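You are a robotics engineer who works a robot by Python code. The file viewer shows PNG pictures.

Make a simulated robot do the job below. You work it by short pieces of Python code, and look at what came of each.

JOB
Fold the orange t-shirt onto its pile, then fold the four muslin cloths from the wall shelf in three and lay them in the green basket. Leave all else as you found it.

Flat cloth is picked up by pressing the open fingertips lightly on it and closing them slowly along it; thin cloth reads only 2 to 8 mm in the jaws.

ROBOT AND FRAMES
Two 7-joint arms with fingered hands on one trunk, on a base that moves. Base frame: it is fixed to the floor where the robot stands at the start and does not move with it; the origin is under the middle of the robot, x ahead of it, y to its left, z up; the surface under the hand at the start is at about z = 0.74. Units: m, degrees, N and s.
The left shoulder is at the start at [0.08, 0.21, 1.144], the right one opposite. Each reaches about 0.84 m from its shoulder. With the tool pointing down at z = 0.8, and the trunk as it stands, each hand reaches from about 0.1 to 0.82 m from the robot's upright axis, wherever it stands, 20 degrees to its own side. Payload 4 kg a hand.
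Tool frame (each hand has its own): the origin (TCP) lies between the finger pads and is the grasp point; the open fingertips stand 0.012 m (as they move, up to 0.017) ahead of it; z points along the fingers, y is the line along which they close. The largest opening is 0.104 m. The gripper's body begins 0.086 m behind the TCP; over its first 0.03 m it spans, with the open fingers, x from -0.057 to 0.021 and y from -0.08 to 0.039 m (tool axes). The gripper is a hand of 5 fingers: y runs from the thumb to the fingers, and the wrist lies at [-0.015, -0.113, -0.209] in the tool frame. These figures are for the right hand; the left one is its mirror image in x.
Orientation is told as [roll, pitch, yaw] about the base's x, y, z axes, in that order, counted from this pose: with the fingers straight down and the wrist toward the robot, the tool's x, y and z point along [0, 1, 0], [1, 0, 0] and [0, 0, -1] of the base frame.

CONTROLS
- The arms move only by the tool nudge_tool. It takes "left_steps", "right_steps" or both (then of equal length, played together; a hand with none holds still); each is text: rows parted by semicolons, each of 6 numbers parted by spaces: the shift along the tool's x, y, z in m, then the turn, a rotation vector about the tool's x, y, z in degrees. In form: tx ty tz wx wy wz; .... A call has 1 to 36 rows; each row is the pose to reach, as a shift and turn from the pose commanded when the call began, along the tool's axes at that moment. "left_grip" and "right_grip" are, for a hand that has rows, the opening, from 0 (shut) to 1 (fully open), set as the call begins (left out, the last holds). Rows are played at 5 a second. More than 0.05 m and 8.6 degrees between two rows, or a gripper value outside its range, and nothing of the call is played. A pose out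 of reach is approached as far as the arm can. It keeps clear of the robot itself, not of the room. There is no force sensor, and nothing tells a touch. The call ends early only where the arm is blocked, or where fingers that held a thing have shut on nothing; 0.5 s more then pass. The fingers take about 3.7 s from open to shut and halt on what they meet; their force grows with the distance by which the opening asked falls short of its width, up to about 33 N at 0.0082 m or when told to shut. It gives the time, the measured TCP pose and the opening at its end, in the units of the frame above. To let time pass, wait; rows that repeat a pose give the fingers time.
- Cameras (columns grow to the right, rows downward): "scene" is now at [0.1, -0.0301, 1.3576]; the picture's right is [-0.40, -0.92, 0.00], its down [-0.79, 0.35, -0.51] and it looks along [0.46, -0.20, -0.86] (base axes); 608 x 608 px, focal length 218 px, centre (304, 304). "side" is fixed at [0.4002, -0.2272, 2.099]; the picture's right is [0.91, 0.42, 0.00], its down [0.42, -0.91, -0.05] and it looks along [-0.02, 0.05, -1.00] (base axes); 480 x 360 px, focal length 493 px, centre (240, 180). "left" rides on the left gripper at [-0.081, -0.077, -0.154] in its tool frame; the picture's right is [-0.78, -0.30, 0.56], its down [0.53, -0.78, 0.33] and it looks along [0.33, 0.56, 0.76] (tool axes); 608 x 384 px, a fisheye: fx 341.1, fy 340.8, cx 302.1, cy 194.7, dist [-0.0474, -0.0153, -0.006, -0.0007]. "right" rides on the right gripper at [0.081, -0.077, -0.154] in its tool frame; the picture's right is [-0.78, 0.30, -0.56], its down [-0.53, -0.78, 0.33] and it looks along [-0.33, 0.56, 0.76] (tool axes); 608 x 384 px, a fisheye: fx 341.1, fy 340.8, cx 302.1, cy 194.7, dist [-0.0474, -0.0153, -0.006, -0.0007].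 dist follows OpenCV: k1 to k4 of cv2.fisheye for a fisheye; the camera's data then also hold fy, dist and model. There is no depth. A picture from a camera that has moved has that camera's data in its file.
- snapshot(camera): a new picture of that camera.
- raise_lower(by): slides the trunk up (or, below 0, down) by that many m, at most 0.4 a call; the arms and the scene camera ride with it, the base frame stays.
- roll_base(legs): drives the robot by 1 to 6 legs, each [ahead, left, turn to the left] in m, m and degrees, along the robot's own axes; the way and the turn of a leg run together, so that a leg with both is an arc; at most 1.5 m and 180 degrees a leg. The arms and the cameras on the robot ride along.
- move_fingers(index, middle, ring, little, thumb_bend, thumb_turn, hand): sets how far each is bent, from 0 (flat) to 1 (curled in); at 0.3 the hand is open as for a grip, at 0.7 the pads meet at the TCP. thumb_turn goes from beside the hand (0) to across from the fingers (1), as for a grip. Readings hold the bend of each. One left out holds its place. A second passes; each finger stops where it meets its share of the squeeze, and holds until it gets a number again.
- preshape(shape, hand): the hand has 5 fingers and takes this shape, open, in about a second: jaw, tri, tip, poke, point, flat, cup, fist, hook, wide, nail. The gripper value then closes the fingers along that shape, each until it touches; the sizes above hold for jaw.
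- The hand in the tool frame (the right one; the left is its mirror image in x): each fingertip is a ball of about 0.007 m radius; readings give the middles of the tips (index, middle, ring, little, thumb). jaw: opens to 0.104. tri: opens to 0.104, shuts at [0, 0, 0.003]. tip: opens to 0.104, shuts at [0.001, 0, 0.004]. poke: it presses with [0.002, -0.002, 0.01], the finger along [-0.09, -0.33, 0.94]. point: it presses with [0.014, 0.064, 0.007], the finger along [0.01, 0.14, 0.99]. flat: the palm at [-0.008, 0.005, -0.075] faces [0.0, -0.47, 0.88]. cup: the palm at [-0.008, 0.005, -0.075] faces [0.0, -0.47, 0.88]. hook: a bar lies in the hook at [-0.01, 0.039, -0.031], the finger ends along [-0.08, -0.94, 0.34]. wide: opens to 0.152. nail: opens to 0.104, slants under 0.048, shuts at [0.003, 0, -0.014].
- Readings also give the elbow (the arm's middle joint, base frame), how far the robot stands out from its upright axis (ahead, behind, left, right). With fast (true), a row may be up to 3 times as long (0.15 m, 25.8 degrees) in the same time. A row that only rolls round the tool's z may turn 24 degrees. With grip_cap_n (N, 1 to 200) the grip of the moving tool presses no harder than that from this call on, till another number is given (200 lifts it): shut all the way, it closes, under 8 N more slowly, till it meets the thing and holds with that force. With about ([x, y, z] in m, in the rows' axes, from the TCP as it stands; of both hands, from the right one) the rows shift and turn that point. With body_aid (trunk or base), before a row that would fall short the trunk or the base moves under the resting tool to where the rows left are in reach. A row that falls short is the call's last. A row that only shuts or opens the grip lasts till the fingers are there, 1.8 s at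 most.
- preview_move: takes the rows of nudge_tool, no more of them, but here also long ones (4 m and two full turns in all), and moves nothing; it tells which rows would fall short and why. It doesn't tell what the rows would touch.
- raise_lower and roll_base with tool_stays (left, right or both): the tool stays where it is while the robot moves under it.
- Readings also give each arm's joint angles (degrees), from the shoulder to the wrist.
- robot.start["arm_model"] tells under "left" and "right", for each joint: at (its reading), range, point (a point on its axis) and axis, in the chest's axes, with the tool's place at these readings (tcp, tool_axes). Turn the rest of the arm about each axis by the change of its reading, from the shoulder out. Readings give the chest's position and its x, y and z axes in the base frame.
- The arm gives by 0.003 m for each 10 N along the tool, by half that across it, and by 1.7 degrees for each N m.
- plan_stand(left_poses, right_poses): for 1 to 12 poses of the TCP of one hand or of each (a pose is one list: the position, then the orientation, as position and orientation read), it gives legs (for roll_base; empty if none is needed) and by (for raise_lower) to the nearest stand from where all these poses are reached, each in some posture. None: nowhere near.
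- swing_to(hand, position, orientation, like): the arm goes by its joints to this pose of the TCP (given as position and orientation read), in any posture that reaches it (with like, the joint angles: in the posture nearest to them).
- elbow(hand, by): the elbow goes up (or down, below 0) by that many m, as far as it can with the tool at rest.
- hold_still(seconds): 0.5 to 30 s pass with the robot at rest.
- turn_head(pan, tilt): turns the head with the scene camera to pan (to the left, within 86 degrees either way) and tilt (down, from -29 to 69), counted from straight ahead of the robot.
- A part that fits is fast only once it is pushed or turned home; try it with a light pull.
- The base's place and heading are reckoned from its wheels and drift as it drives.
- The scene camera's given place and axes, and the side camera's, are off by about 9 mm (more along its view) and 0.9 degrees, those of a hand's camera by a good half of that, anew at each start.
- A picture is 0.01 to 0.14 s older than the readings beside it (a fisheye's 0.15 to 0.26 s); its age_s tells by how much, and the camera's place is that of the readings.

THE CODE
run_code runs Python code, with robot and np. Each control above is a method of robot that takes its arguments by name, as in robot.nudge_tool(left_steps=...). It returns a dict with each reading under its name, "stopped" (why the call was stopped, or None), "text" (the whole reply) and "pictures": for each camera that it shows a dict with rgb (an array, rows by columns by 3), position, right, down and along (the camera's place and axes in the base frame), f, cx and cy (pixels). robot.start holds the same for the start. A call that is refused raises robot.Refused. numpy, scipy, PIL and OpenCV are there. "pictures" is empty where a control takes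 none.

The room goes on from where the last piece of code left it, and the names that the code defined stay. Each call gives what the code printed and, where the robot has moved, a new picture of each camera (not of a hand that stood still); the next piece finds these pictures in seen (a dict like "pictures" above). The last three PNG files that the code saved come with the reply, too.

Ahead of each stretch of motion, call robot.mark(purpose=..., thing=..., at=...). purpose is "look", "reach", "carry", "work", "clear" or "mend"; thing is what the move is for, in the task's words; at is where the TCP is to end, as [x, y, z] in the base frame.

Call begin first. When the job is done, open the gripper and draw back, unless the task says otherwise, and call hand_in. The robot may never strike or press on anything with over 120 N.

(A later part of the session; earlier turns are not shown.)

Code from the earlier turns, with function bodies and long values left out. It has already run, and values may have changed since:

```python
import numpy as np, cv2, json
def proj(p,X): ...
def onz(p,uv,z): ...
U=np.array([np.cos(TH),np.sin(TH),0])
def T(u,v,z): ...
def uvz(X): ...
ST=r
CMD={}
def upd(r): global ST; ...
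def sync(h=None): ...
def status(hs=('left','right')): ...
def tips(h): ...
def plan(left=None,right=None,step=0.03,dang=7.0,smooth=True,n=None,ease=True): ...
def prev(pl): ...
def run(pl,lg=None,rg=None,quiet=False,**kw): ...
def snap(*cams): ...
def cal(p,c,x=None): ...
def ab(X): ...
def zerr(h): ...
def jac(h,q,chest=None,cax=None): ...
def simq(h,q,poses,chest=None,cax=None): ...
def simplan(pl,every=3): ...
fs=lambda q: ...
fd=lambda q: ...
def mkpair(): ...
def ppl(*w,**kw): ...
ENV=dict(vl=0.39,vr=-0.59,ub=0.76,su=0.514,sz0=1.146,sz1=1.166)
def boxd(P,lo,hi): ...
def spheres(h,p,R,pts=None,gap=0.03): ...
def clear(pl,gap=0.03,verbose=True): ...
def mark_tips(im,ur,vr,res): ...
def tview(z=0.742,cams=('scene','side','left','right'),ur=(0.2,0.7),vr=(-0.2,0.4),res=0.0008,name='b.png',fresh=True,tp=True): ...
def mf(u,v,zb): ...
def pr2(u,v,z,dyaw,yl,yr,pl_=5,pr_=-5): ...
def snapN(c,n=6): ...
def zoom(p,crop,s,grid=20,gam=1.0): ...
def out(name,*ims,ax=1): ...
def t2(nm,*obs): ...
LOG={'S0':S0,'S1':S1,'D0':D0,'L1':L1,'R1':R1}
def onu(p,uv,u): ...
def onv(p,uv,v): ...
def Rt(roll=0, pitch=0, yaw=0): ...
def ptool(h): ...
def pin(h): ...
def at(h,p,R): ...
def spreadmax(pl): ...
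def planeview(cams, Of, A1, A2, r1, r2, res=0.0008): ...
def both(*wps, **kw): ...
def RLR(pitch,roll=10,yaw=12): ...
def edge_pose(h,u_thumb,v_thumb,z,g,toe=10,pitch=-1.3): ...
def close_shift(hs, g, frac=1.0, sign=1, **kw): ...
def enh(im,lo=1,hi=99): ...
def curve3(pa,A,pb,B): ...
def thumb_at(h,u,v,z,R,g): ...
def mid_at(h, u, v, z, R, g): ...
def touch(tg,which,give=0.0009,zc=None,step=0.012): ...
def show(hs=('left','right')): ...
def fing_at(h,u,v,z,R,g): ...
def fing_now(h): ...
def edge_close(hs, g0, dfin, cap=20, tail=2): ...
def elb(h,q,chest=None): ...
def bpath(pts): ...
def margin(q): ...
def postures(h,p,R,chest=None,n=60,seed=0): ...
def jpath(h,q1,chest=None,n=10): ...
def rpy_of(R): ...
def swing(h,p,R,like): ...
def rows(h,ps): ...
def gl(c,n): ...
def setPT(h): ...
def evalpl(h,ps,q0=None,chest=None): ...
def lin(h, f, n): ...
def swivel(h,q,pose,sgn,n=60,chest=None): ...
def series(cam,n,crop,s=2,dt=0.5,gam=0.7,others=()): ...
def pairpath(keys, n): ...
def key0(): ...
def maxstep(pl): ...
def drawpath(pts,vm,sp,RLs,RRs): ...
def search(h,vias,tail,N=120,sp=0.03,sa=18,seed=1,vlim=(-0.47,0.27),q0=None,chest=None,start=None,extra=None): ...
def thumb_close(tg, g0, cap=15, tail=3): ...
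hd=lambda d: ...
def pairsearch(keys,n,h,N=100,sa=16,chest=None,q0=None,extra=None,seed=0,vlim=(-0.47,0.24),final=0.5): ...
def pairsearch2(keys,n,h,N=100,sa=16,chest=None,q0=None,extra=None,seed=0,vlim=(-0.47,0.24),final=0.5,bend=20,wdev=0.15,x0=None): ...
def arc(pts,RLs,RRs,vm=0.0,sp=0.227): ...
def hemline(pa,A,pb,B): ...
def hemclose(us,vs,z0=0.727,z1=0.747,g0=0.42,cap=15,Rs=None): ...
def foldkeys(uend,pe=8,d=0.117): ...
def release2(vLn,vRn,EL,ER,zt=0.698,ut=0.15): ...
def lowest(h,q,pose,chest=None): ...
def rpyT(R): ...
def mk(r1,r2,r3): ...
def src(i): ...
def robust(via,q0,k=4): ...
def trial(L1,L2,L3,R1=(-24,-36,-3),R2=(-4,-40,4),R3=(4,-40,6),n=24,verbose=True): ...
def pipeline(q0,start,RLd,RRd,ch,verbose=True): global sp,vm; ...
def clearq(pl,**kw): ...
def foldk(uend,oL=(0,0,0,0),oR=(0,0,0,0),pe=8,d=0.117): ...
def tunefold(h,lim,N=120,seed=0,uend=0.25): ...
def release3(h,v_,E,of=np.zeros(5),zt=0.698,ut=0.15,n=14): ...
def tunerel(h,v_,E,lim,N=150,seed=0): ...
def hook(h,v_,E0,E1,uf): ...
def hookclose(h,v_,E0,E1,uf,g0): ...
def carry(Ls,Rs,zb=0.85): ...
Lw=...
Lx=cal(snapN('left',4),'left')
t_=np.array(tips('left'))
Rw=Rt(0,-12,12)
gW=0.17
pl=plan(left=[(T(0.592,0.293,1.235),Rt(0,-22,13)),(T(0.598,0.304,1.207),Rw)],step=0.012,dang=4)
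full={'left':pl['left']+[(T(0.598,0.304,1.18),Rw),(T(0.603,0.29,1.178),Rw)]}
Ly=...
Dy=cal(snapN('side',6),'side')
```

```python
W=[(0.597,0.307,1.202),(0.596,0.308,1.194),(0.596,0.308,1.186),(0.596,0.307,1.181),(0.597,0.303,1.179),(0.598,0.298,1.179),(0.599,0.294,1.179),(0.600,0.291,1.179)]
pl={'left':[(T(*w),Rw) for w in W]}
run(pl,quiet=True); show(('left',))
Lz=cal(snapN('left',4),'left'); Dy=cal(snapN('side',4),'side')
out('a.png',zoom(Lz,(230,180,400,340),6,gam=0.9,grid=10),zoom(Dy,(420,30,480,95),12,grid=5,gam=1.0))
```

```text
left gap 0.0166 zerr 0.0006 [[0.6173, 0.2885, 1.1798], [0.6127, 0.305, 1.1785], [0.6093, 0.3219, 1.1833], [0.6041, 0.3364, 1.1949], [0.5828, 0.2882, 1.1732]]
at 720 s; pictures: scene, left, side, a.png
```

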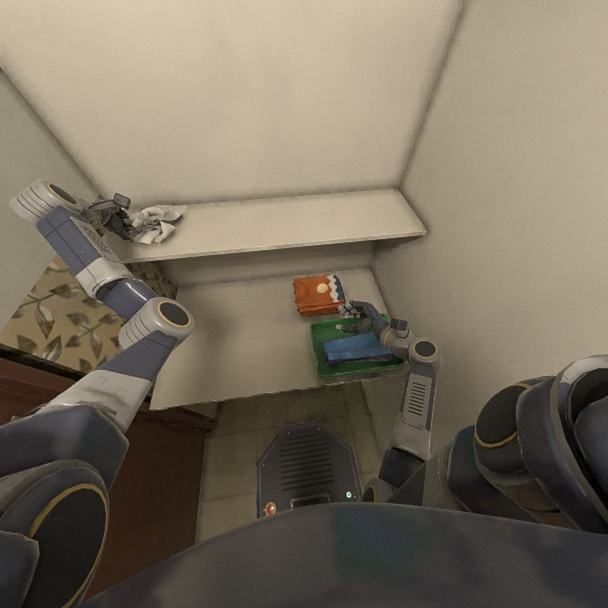

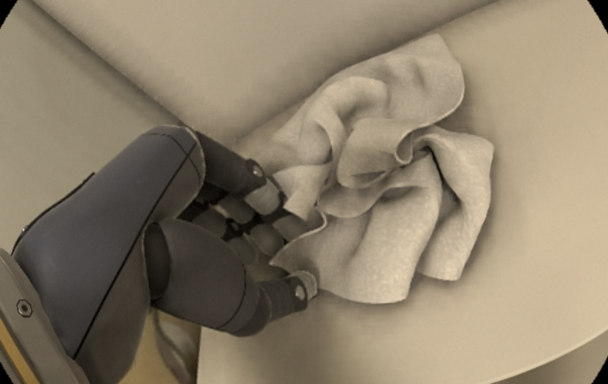

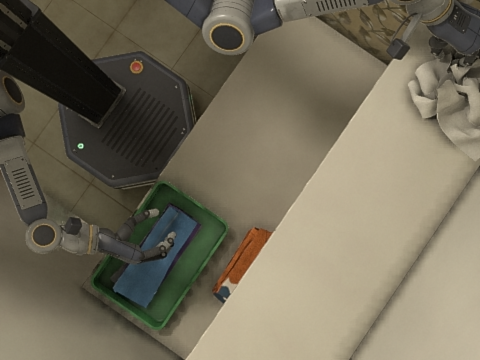

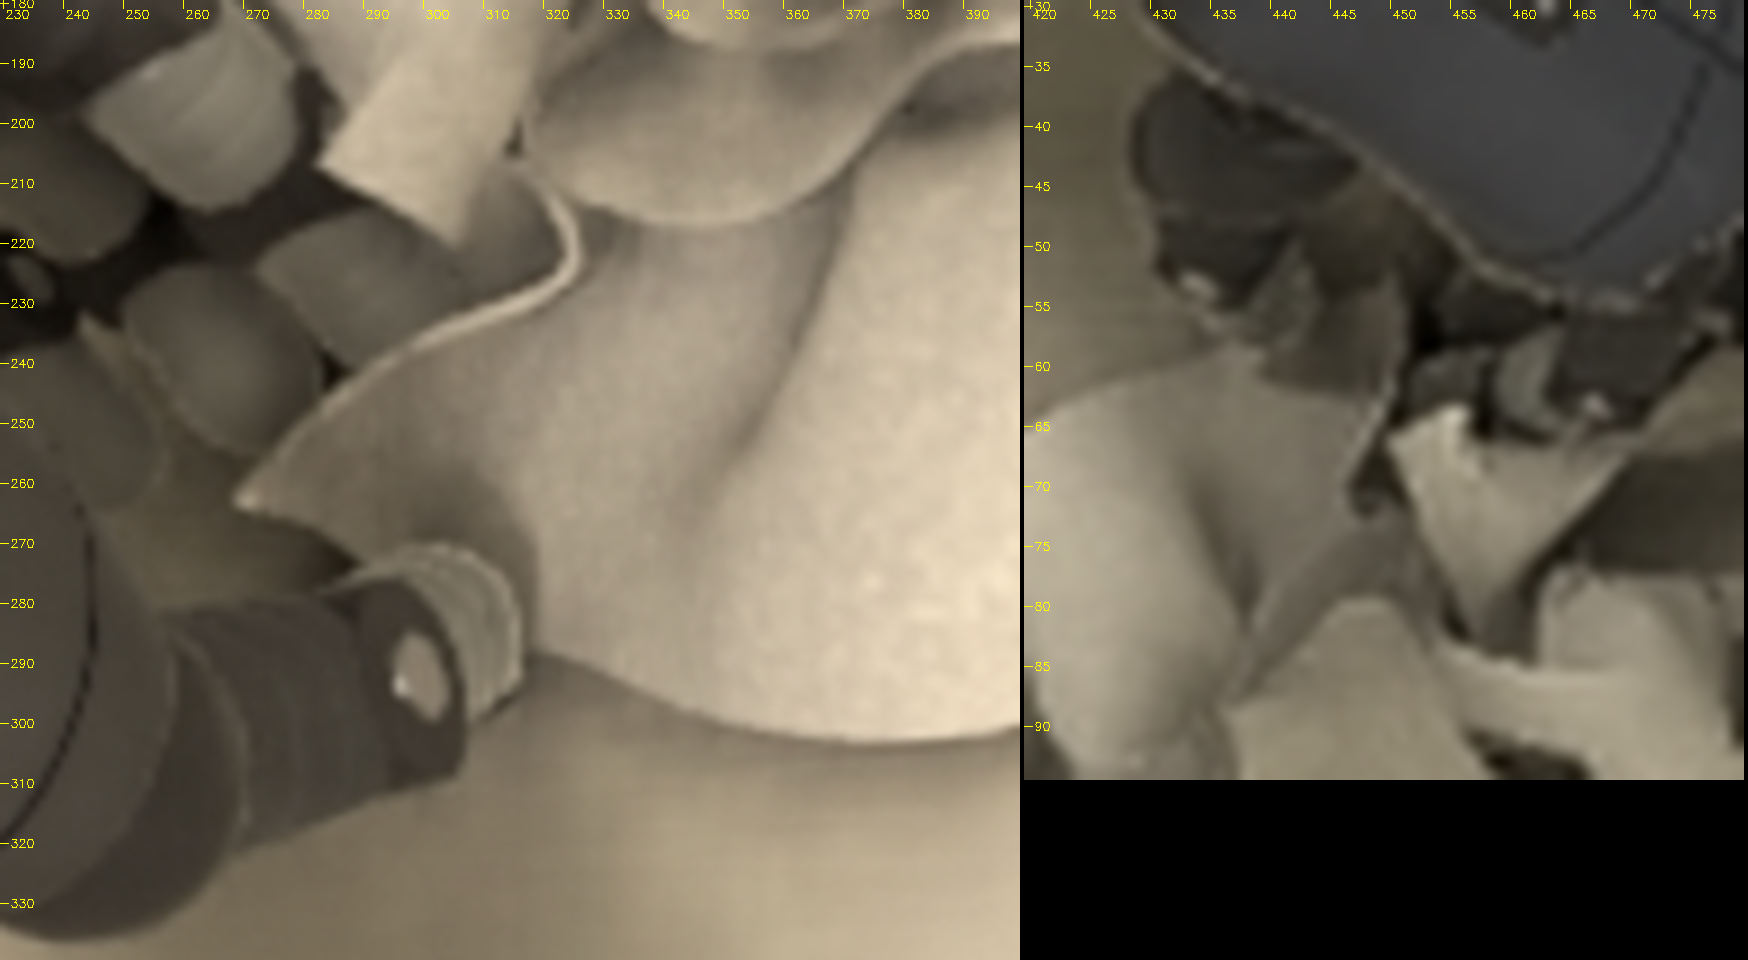

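```python
W=[(0.600,0.290,1.178),(0.600,0.2895,1.177),(0.600,0.289,1.176)]+[(0.600,0.289,1.176)]*4
run({'left':[(T(*w),Rw) for w in W]},lg=0,grip_cap_n=18,quiet=True); show(('left',))
Lz=cal(snapN('left',4),'left')
out('a.png',zoom(Lz,(230,180,400,340),6,gam=0.9,grid=10))
```

```text
left gap 0.0 zerr 0.0011 [[0.6037, 0.2881, 1.1749], [0.6002, 0.3008, 1.1727], [0.5925, 0.3175, 1.1758], [0.5883, 0.3311, 1.1894], [0.5932, 0.2891, 1.1736]]
at 722 s; pictures: scene, left, side, a.png
```

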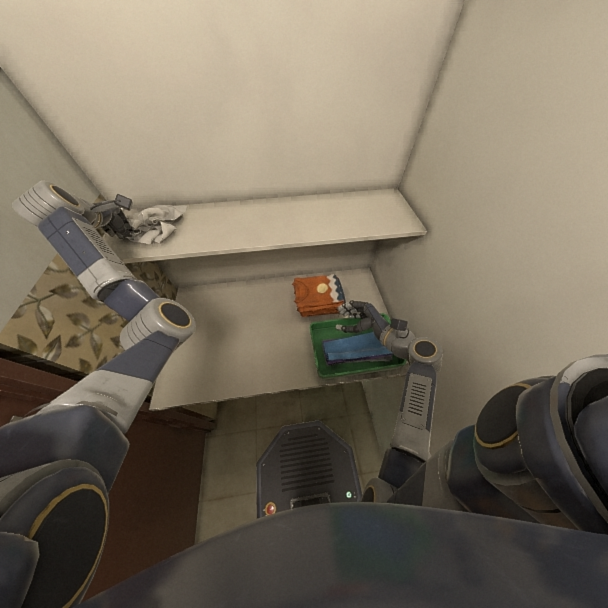

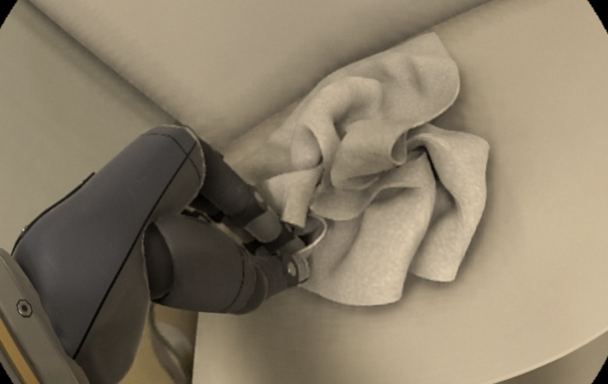

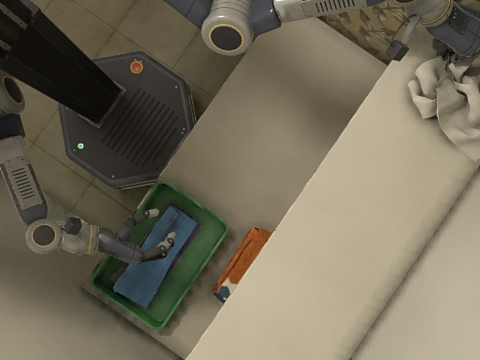

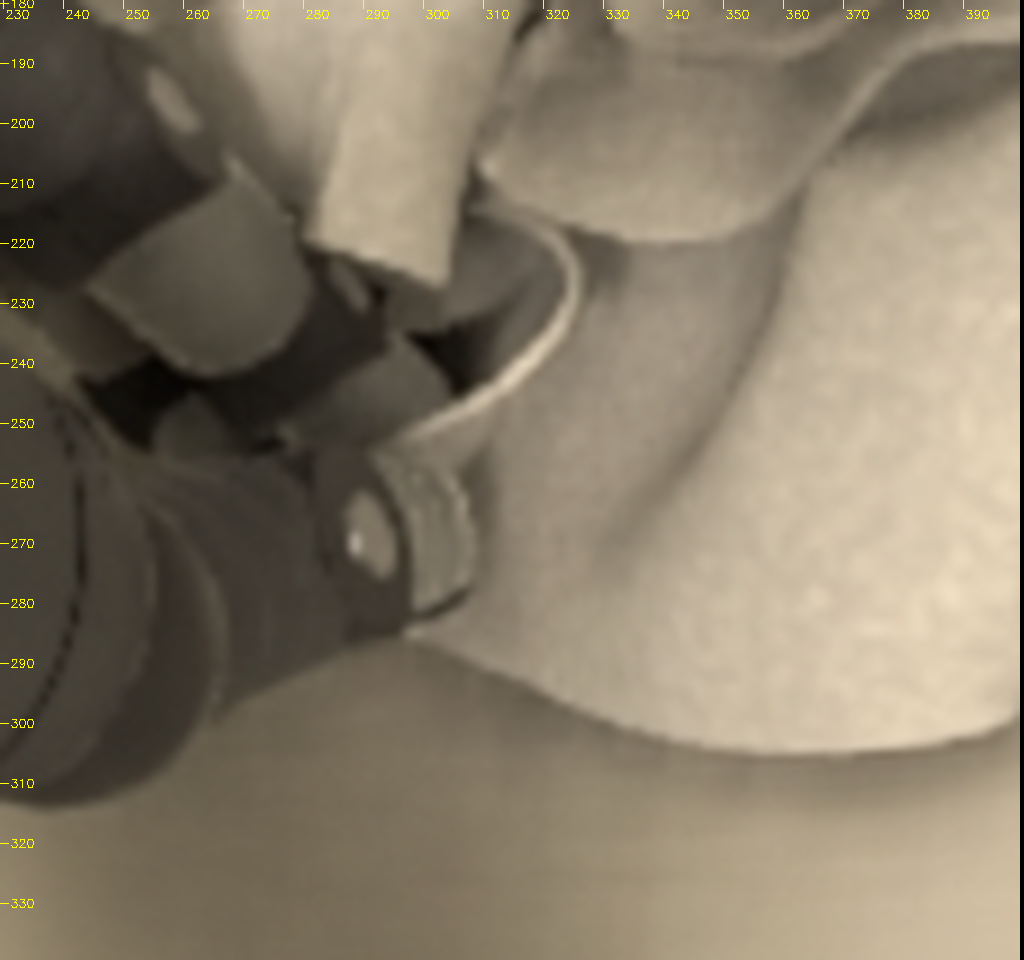

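```python
setPT('left')
chB=np.array(ST['chest position'])-0.08*U
for pt,yw in ((-55,8),(-50,0),(-58,15)):
    W=[at('left',T(0.585,0.283,1.23),Rt(0,-24,12)),at('left',T(0.56,0.26,1.32),Rt(0,-42,10)),at('left',T(0.53,0.21,1.41),Rt(0,pt,yw))]
    pl=plan(left=W,step=0.016,dang=4)
    qs,es,m=evalpl('left',pl['left']); print(pt,yw,len(qs),round(m),np.round(qs[-1]),es[-1].round(2),es[:,1].max().round(3),np.abs(np.array(qs)[:,5]).min().round(),clearq(pl))
    sv=CMD['left']; CMD['left']=(pl['left'][-1][0]-0.08*U,pl['left'][-1][1])
    p2=plan(left=[at('left',T(0.39,0.08,1.36),Rt(14,-48,4)),at('left',T(0.42,-0.08,1.21),Rt(46,-28,8))],step=0.018,dang=4)['left']; CMD['left']=sv
    q2,e2,m2=evalpl('left',p2,qs[-1],chB); print('    ',round(m2),np.round(q2[-1]),e2[-1].round(2),np.abs(np.array(q2)[:,5]).min().round())
```

```text
-55 8 19 45 [ -6.  55.  32. 102.   7. -63. -29.] [0.21 0.04 1.19] 0.099 63.0 (0.041, "{'Lwall': (0.041, 'left', 'hand', 0)}")
     32 [-52.  59.  10.  44. -84. -83.  35.] [ 0.03 -0.08  1.21] 58.0
-50 0 19 40 [ -0.  60.  33.  98.  14. -75. -33.] [0.22 0.06 1.22] 0.099 64.0 (0.041, "{'Lwall': (0.041, 'left', 'hand', 0)}")
     31 [-51.  59.   7.  44. -82. -84.  35.] [ 0.04 -0.08  1.21] 63.0
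-58 15 19 43 [-11.  52.  32. 104.  -2. -54. -24.] [0.19 0.02 1.18] 0.099 54.0 (0.041, "{'Lwall': (0.041, 'left', 'hand', 0)}")
     33 [-53.  59.  12.  44. -86. -82.  35.] [ 0.03 -0.08  1.21] 50.0
at 722 s; pictures: none, as the robot has not moved
```

```python
robot.mark(purpose='carry',thing='white muslin cloth',at=[round(float(x),3) for x in T(0.42,-0.08,1.21)])
W=[at('left',T(0.585,0.283,1.23),Rt(0,-24,12)),at('left',T(0.555,0.26,1.32),Rt(0,-42,10)),at('left',T(0.51,0.21,1.41),Rt(0,-57,10))]
pl=plan(left=W,step=0.016,dang=4)
if prev(pl):
    ok=run(pl)
    Lq=snap('left')[0]; Sq=snap('scene')[0]
    held=True
    out('a.png',zoom(Lq,(150,150,550,384),2.5,gam=0.9,grid=0),zoom(Sq,(60,60,260,280),4,grid=0))
```

```text
preview 20 rows: every row is in reach
t 726.2 stopped None chest z 1.3801
left pos [0.537 0.118 1.414] err mm [-1.2 -0.1  1.1] rpy [-0.5, -56.8, 0.9] gap 0.0 elbow uvz [0.194 0.034 1.182] q [-7.7, 51.9, 33.5, 108.0, 6.0, -63.1, -28.0]
at 727 s; pictures: scene, left, side, a.png
```

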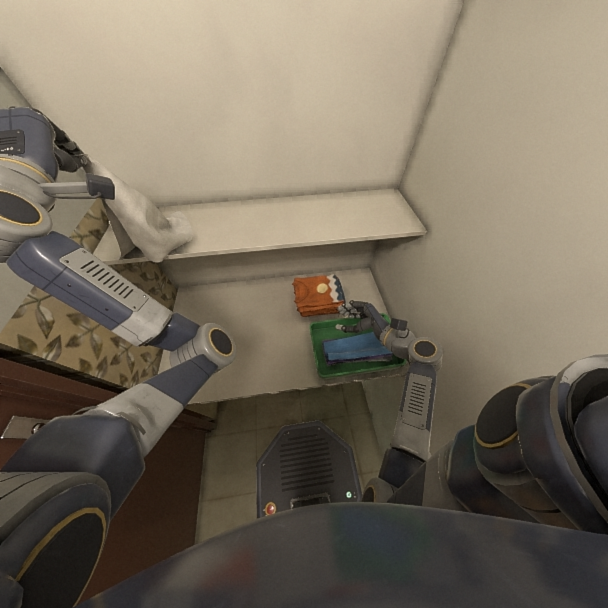

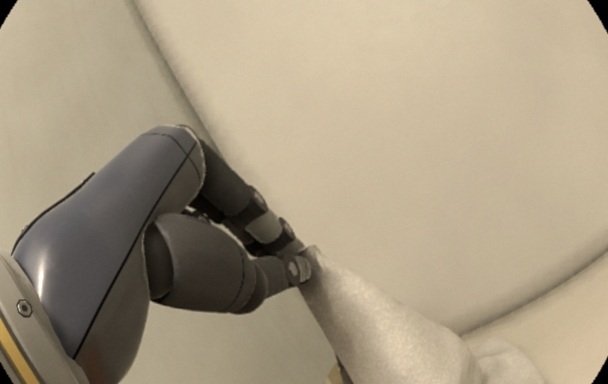

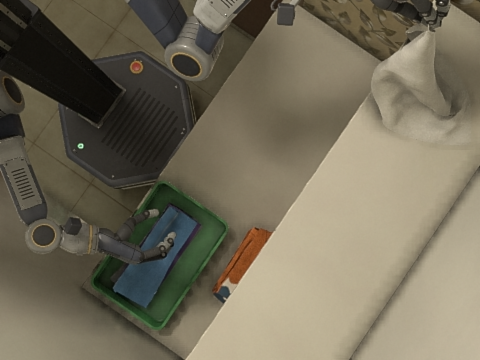

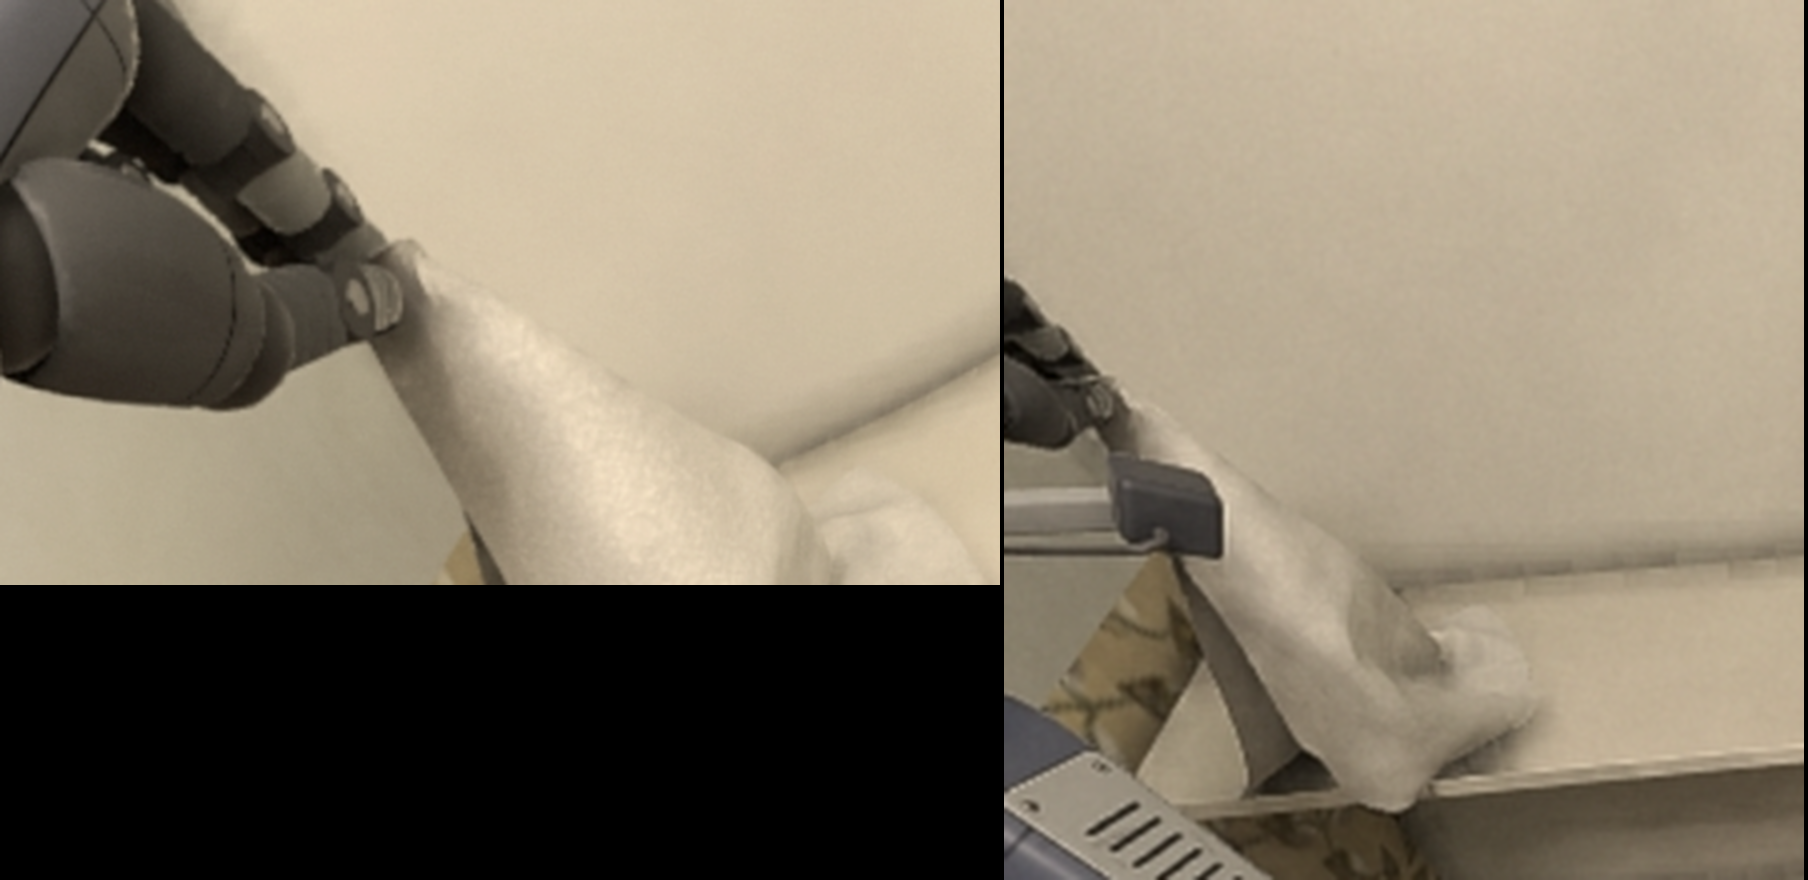

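```python
r=robot.roll_base(legs=[[-0.08,0,0]]); upd(r); sync(); status(); print(ST['robot x, y, heading'],ST['stopped'])
W=[at('left',T(0.385,0.12,1.39),Rt(6,-56,6)),at('left',T(0.37,0.0,1.30),Rt(18,-50,4))]
pl=plan(left=W,step=0.016,dang=4); c=clear(pl)
if prev(pl) and c>0.02:
    run(pl); upd(robot.hold_still(seconds=3))
    La,Ra2,Sn,Dn=[cal(snap(c_)[0],c_) for c_ in ('left','right','scene','side')]
    out('a.png',zoom(Ra2,(0,0,330,384),2.6,gam=0.9),zoom(Sn,(150,150,310,340),5,gam=0.9))
    out('b.png',zoom(La,(200,180,500,384),3,gam=0.9),zoom(Dn,(190,40,330,180),6,gam=0.9))
```

```text
t 728.6 stopped None chest z 1.3802
left pos [0.455 0.132 1.415] err mm [0. 0. 0.] rpy [0.1, -57.1, 0.3] gap 0.0 elbow uvz [0.113 0.035 1.181] q [-7.5, 51.7, 33.5, 108.0, 6.4, -62.8, -28.4]
right pos [ 0.184 -0.325  1.031] err mm [0. 0. 0.] rpy [61.9, -0.1, -29.9] gap 0.0454 elbow uvz [-0.186 -0.264  1.1  ] q [49.5, -17.6, -17.2, 106.1, 60.7, -64.4, -7.6]
[-0.2094, -0.1, -9.9] None
left end q [-50.  29.  24. 113. -58. -58.  14.] joint margin 26 (j4,row 9)
{}
preview 19 rows: every row is in reach
t 734.0 stopped None chest z 1.38
left pos [ 0.367 -0.066  1.3  ] err mm [ 2.3 -0.  -1.9] rpy [18.1, -49.9, -5.9] gap 0.0 elbow uvz [-0.032 -0.024  1.107] q [-48.9, 28.2, 23.4, 113.6, -57.7, -58.2, 14.3]
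at 738 s; pictures: scene, right, left, side, a.png, b.png
```

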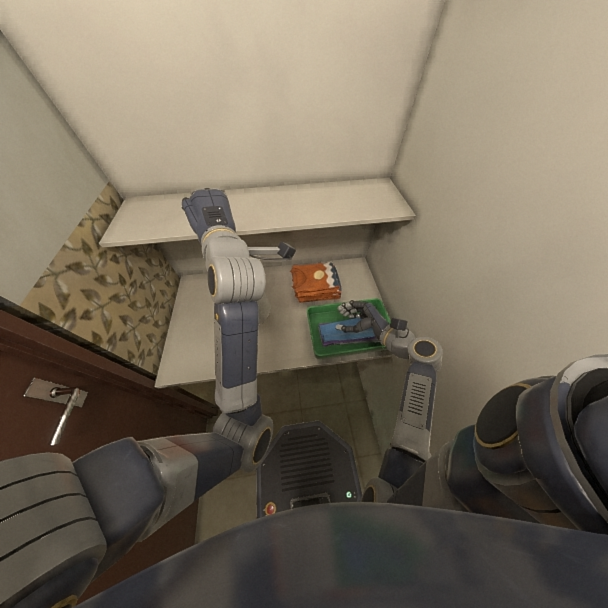

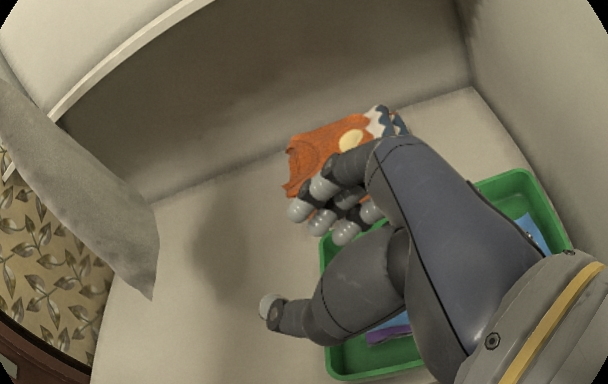

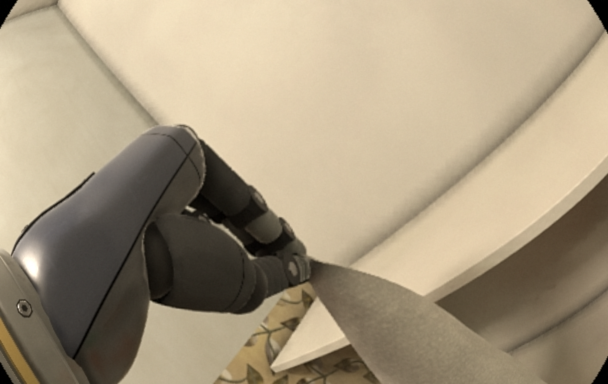

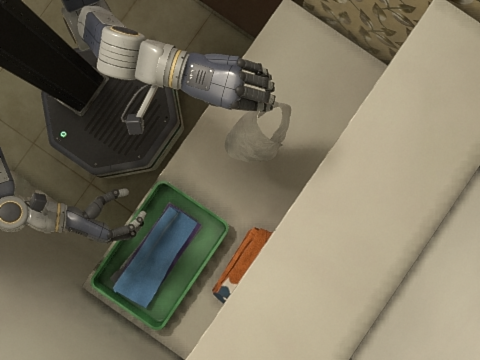

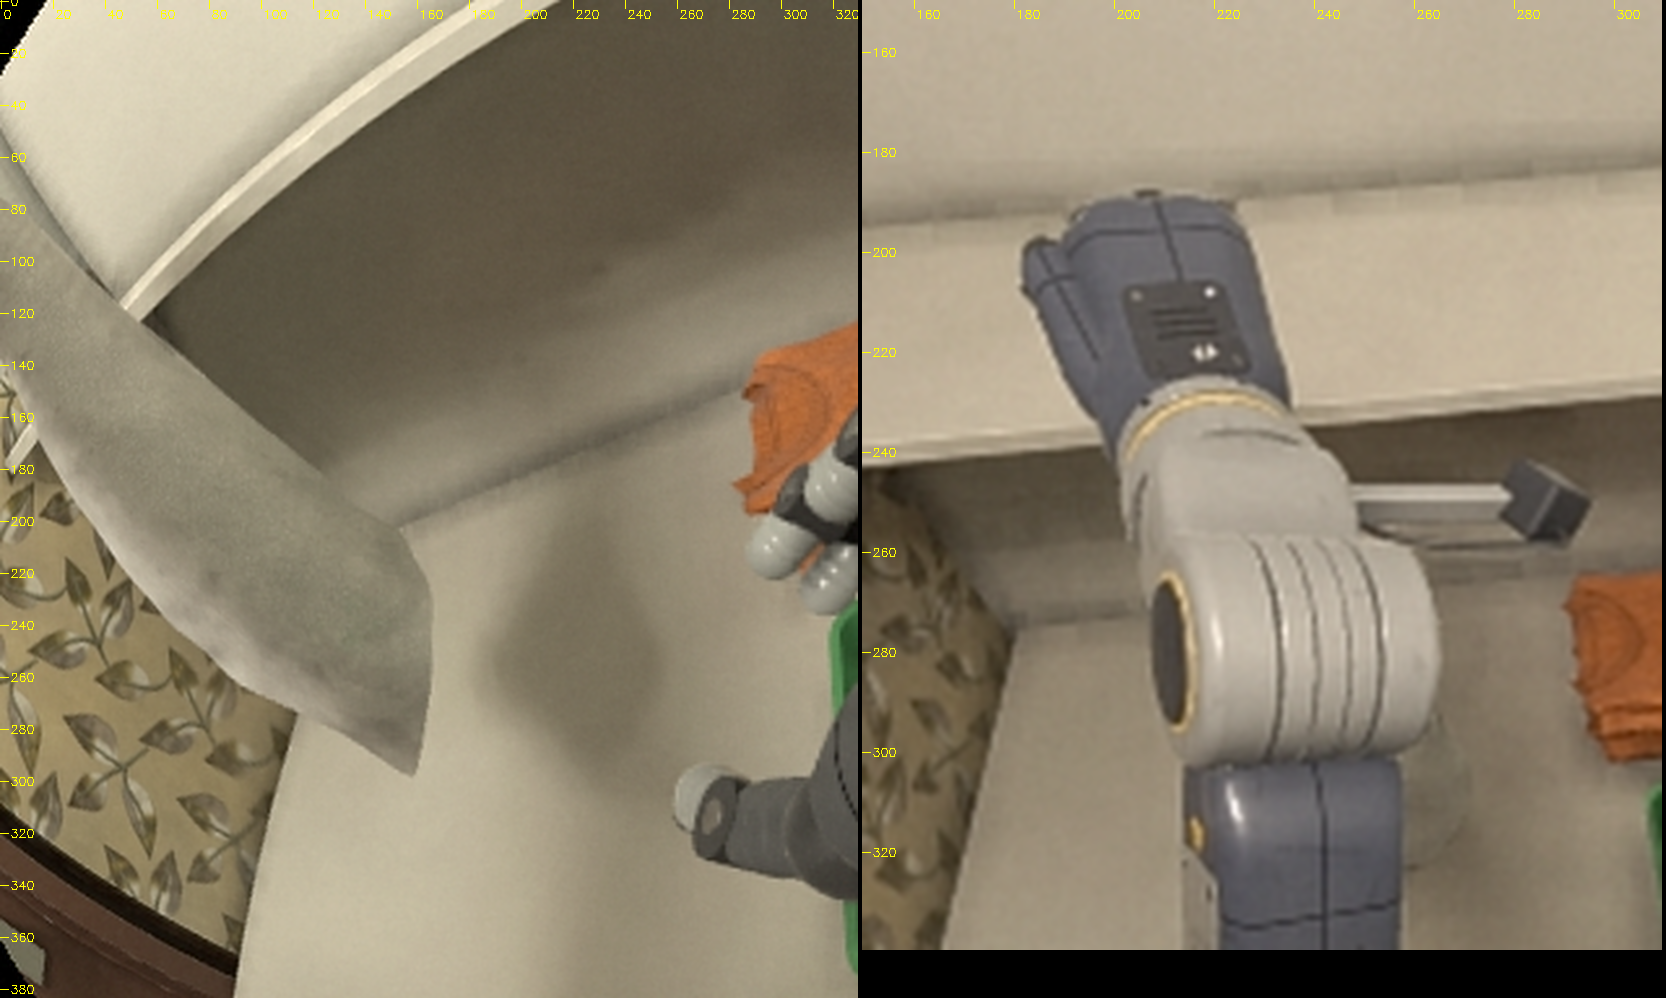

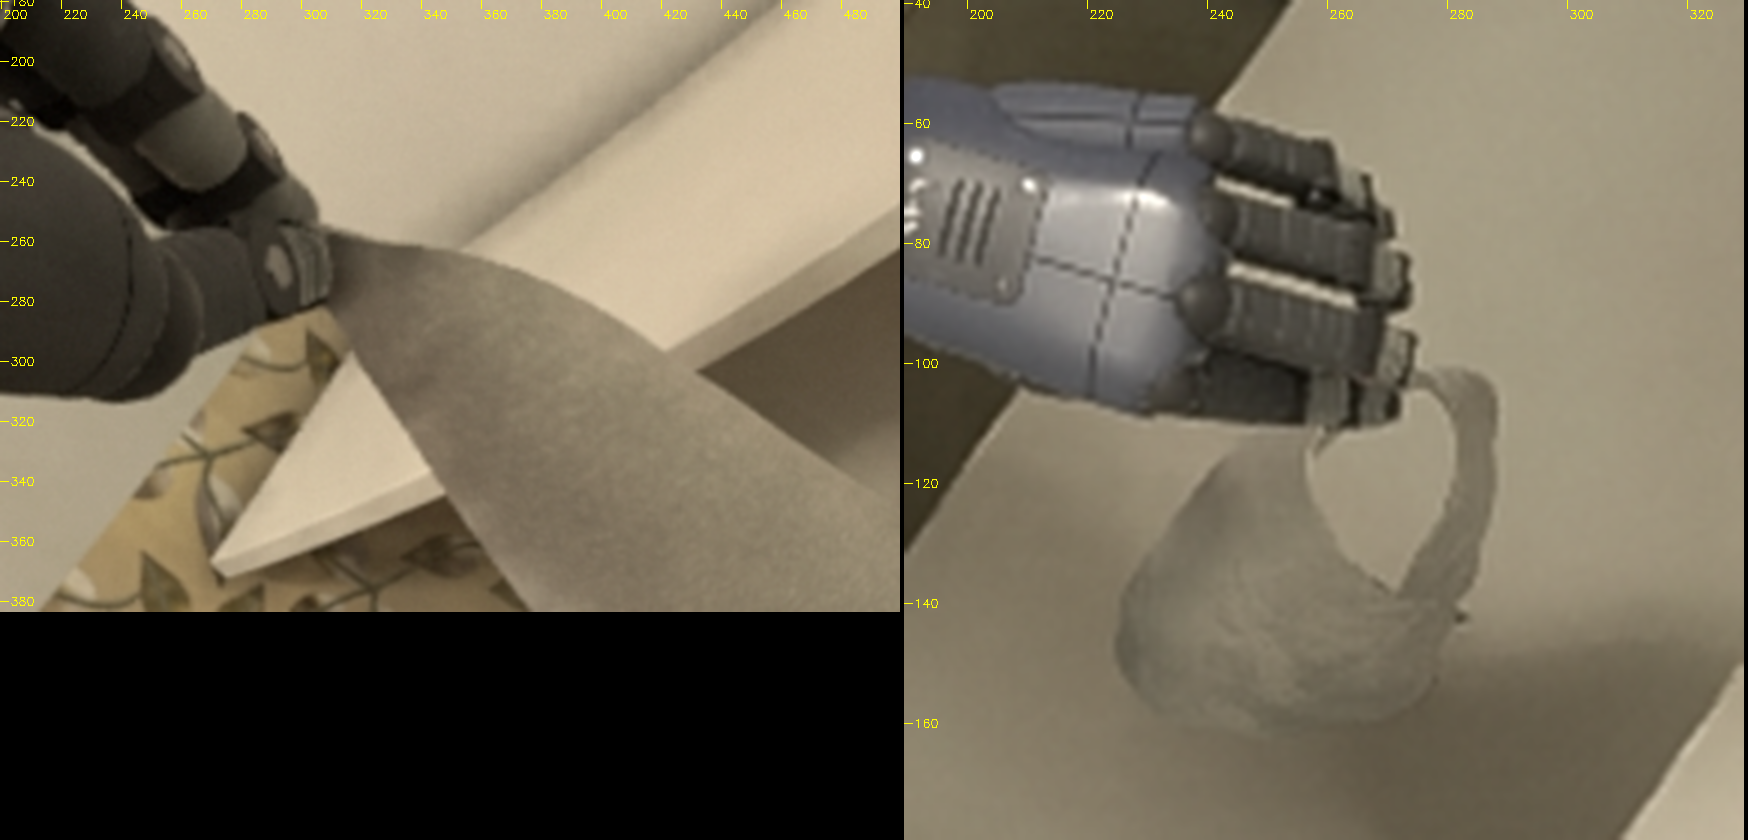

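```python
for Rq in ((45,-15,-75),(45,-5,-70),(45,-25,-85),(40,-10,-85)):
  for pos in ((0.36,-0.02,1.19),(0.38,-0.05,1.17)):
    pl=plan(left=[at('left',T(*pos),Rt(*Rq))],step=0.016,dang=3.5)
    qs,es,m=evalpl('left',pl['left']); print(Rq,pos,len(qs),round(m),np.round(qs[-1]),es[-1].round(2),np.abs(np.array(qs)[:,5]).min().round(),clearq(pl))
```

```text
(45, -15, -75) (0.36, -0.02, 1.19) 25 26 [-15.  22.  20. 112.  34. -79. -82.] [-0.02  0.04  1.1 ] 52.0 (0.107, '{}')
(45, -15, -75) (0.38, -0.05, 1.17) 25 29 [-17.  22.  17. 107.  31. -71. -81.] [-0.02  0.04  1.09] 50.0 (0.107, '{}')
(45, -5, -70) (0.36, -0.02, 1.19) 26 27 [-21.  26.  18. 113.  17. -84. -77.] [-0.    0.03  1.1 ] 56.0 (0.107, '{}')
(45, -5, -70) (0.38, -0.05, 1.17) 26 30 [-23.  26.  16. 107.  14. -76. -75.] [-0.01  0.03  1.1 ] 55.0 (0.107, '{}')
(45, -25, -85) (0.36, -0.02, 1.19) 26 26 [ -7.  22.  22. 105.  55. -82. -91.] [-0.01  0.06  1.1 ] 46.0 (0.107, '{}')
(45, -25, -85) (0.38, -0.05, 1.17) 26 28 [-10.  22.  18. 100.  53. -74. -92.] [-0.02  0.05  1.09] 44.0 (0.107, '{}')
(40, -10, -85) (0.36, -0.02, 1.19) 29 20 [ -9.  31.  19. 105.  38. -95. -87.] [0.03 0.05 1.11] 54.0 (0.107, '{}')
(40, -10, -85) (0.38, -0.05, 1.17) 29 28 [-12.  31.  16. 100.  36. -87. -87.] [0.02 0.04 1.11] 52.0 (0.107, '{}')
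at 738 s; pictures: none, as the robot has not moved
```

```python
pl=plan(left=[at('left',T(0.355,-0.03,1.185),Rt(45,-8,-78))],step=0.016,dang=3.5)
if prev(pl):
    run(pl); upd(robot.hold_still(seconds=4))
    La,Ra2,Sn,Dn=[cal(snap(c_)[0],c_) for c_ in ('left','right','scene','side')]
    out('a.png',zoom(Ra2,(0,0,330,384),2.6,gam=0.9),zoom(Sn,(190,200,330,360),6,gam=0.9))
    out('b.png',zoom(La,(250,150,608,384),2.6,gam=0.9),zoom(Dn,(180,70,310,200),6,gam=0.9))
```

```text
preview 27 rows: every row is in reach
t 746.3 stopped None chest z 1.3803
left pos [ 0.344 -0.091  1.183] err mm [ 2.7  0.7 -1.8] rpy [45.1, -7.9, -87.7] gap 0.0 elbow uvz [-0.008  0.039  1.1  ] q [-16.5, 24.5, 18.7, 111.9, 28.6, -84.1, -83.8]
at 751 s; pictures: scene, left, side, a.png, b.png
```

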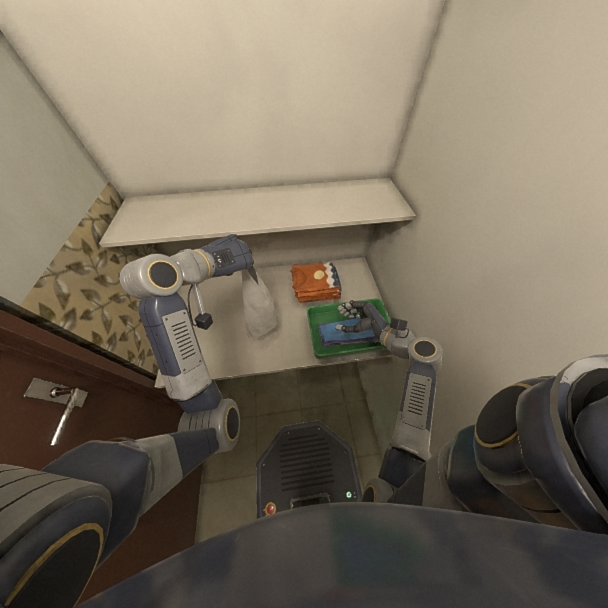

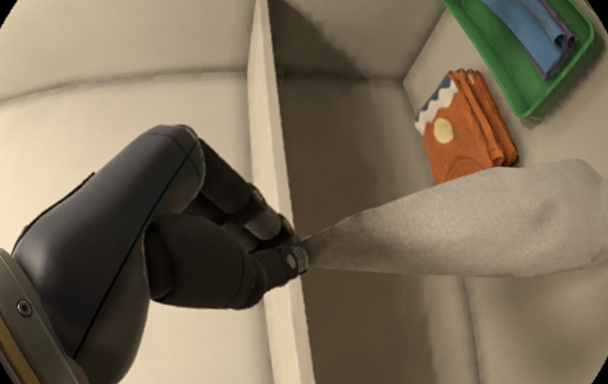

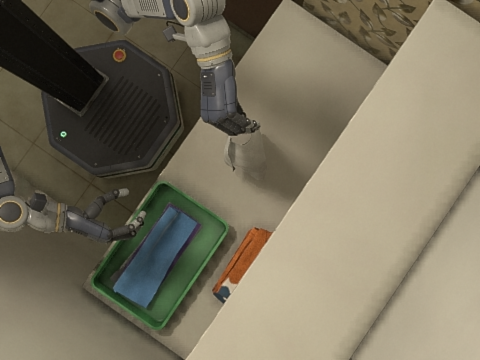

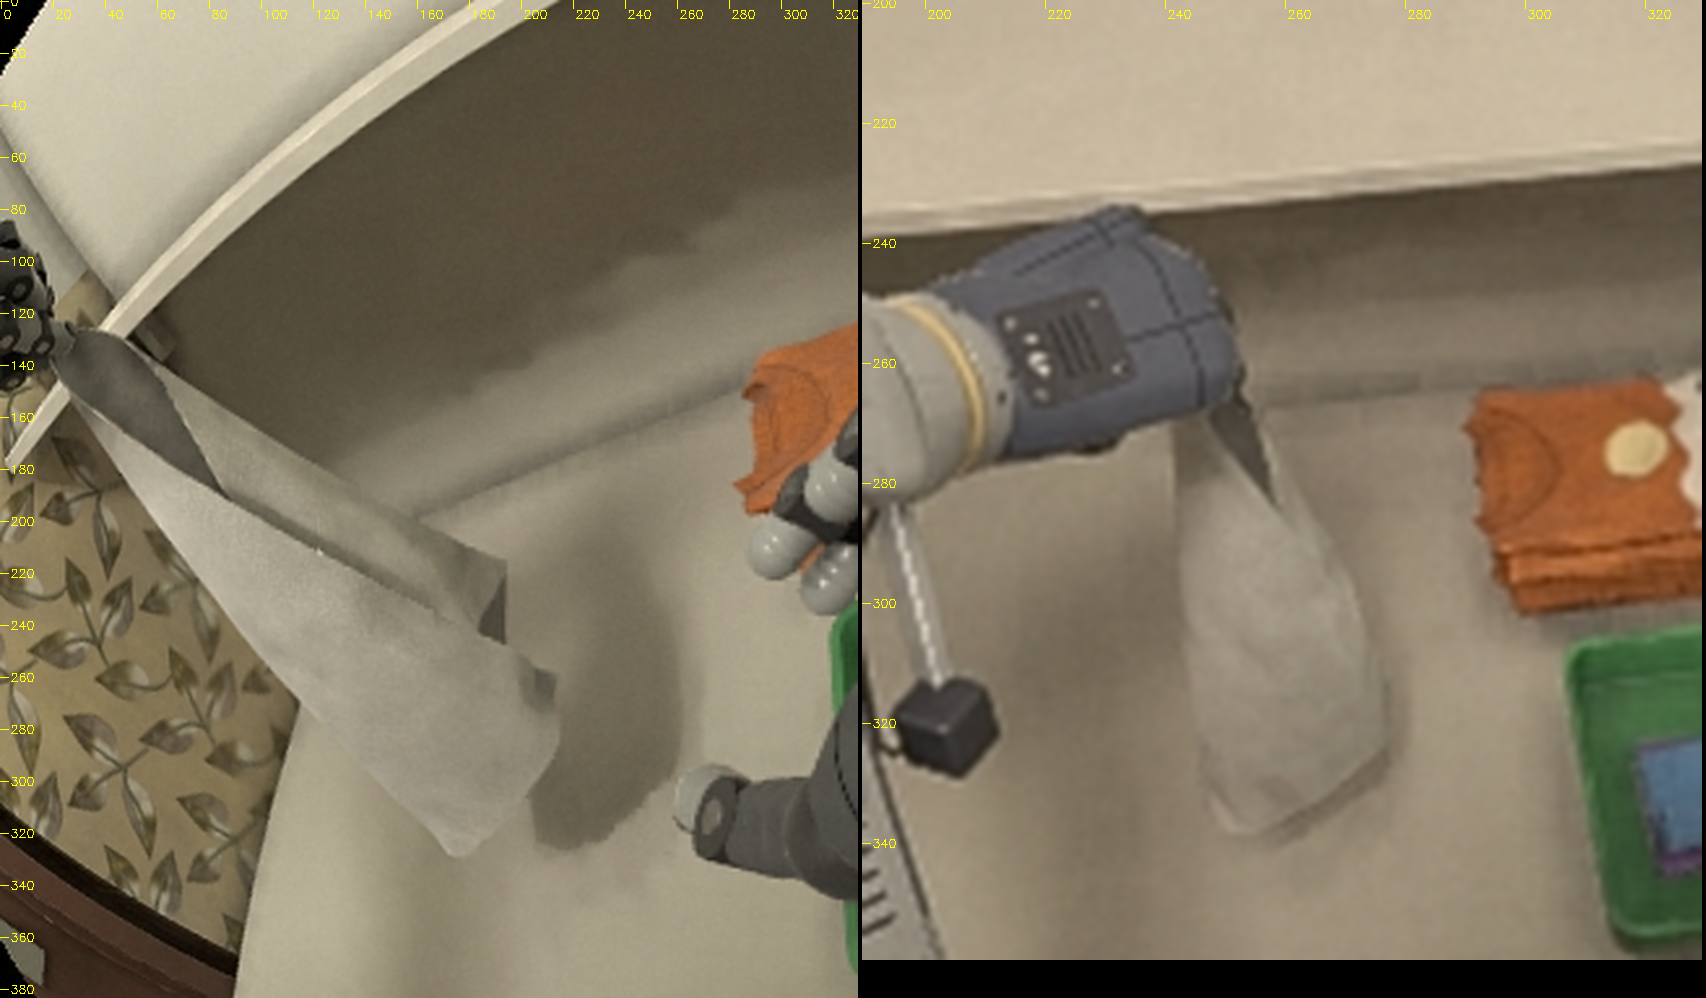

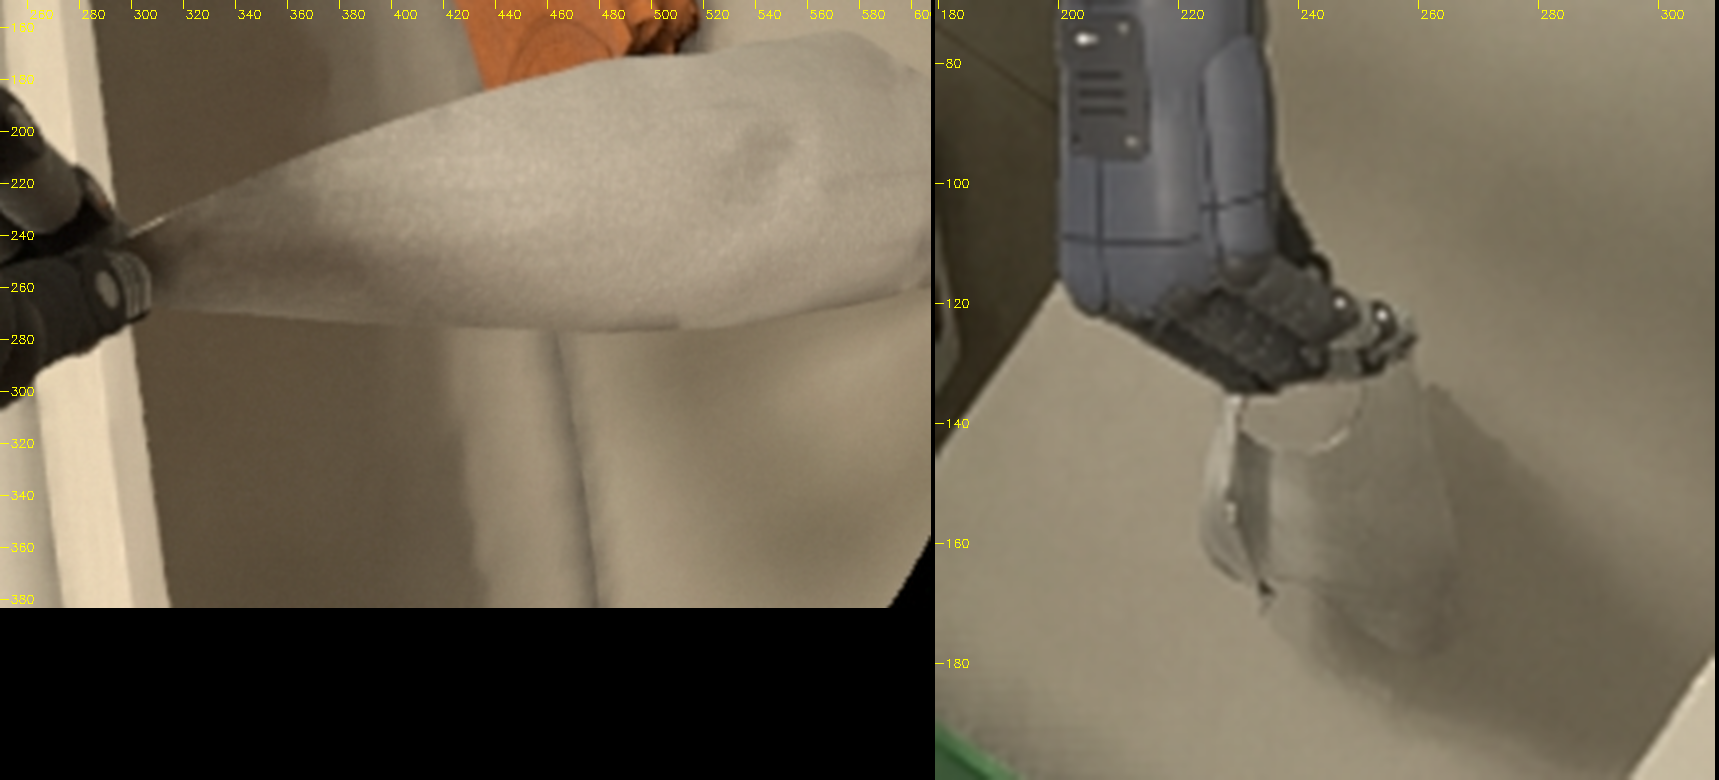

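```python
Ra2=cal(snapN('right',4),'right'); Sn=cal(snapN('scene',6),'scene'); Dn=cal(snapN('side',6),'side')
out('a.png',zoom(Ra2,(100,180,240,340),7,gam=1.2,grid=10),zoom(Dn,(215,125,275,185),14,gam=1.3,grid=5))
out('b.png',zoom(Sn,(235,260,290,345),12,gam=1.3,grid=5))
P0=pin('left')
for nm,a_,b_ in (('H1 corner',(213,258),(234,171)),('far lobe',(194,215),(260,178)),('bottom',(176,329),None)):
    if b_: X=t2(nm,(Ra2,a_),(Dn,b_))
    else: X=t2(nm,(Ra2,a_),(Sn,(252,339)))
    print('   ',np.linalg.norm(X-P0).round(3),proj(Sn,X).round(1))
```

```text
H1 corner [ 0.374 -0.1    0.886] [0.8 0.8]
    0.308 [277.6 312.7]
far lobe [ 0.436 -0.08   0.916] [1.1 1.1]
    0.285 [270.1 295.8]
bottom [0.307 0.009 0.828] [0.8 0.8]
    0.362 [252.  339.2]
at 754 s; pictures: a.png, b.png
```

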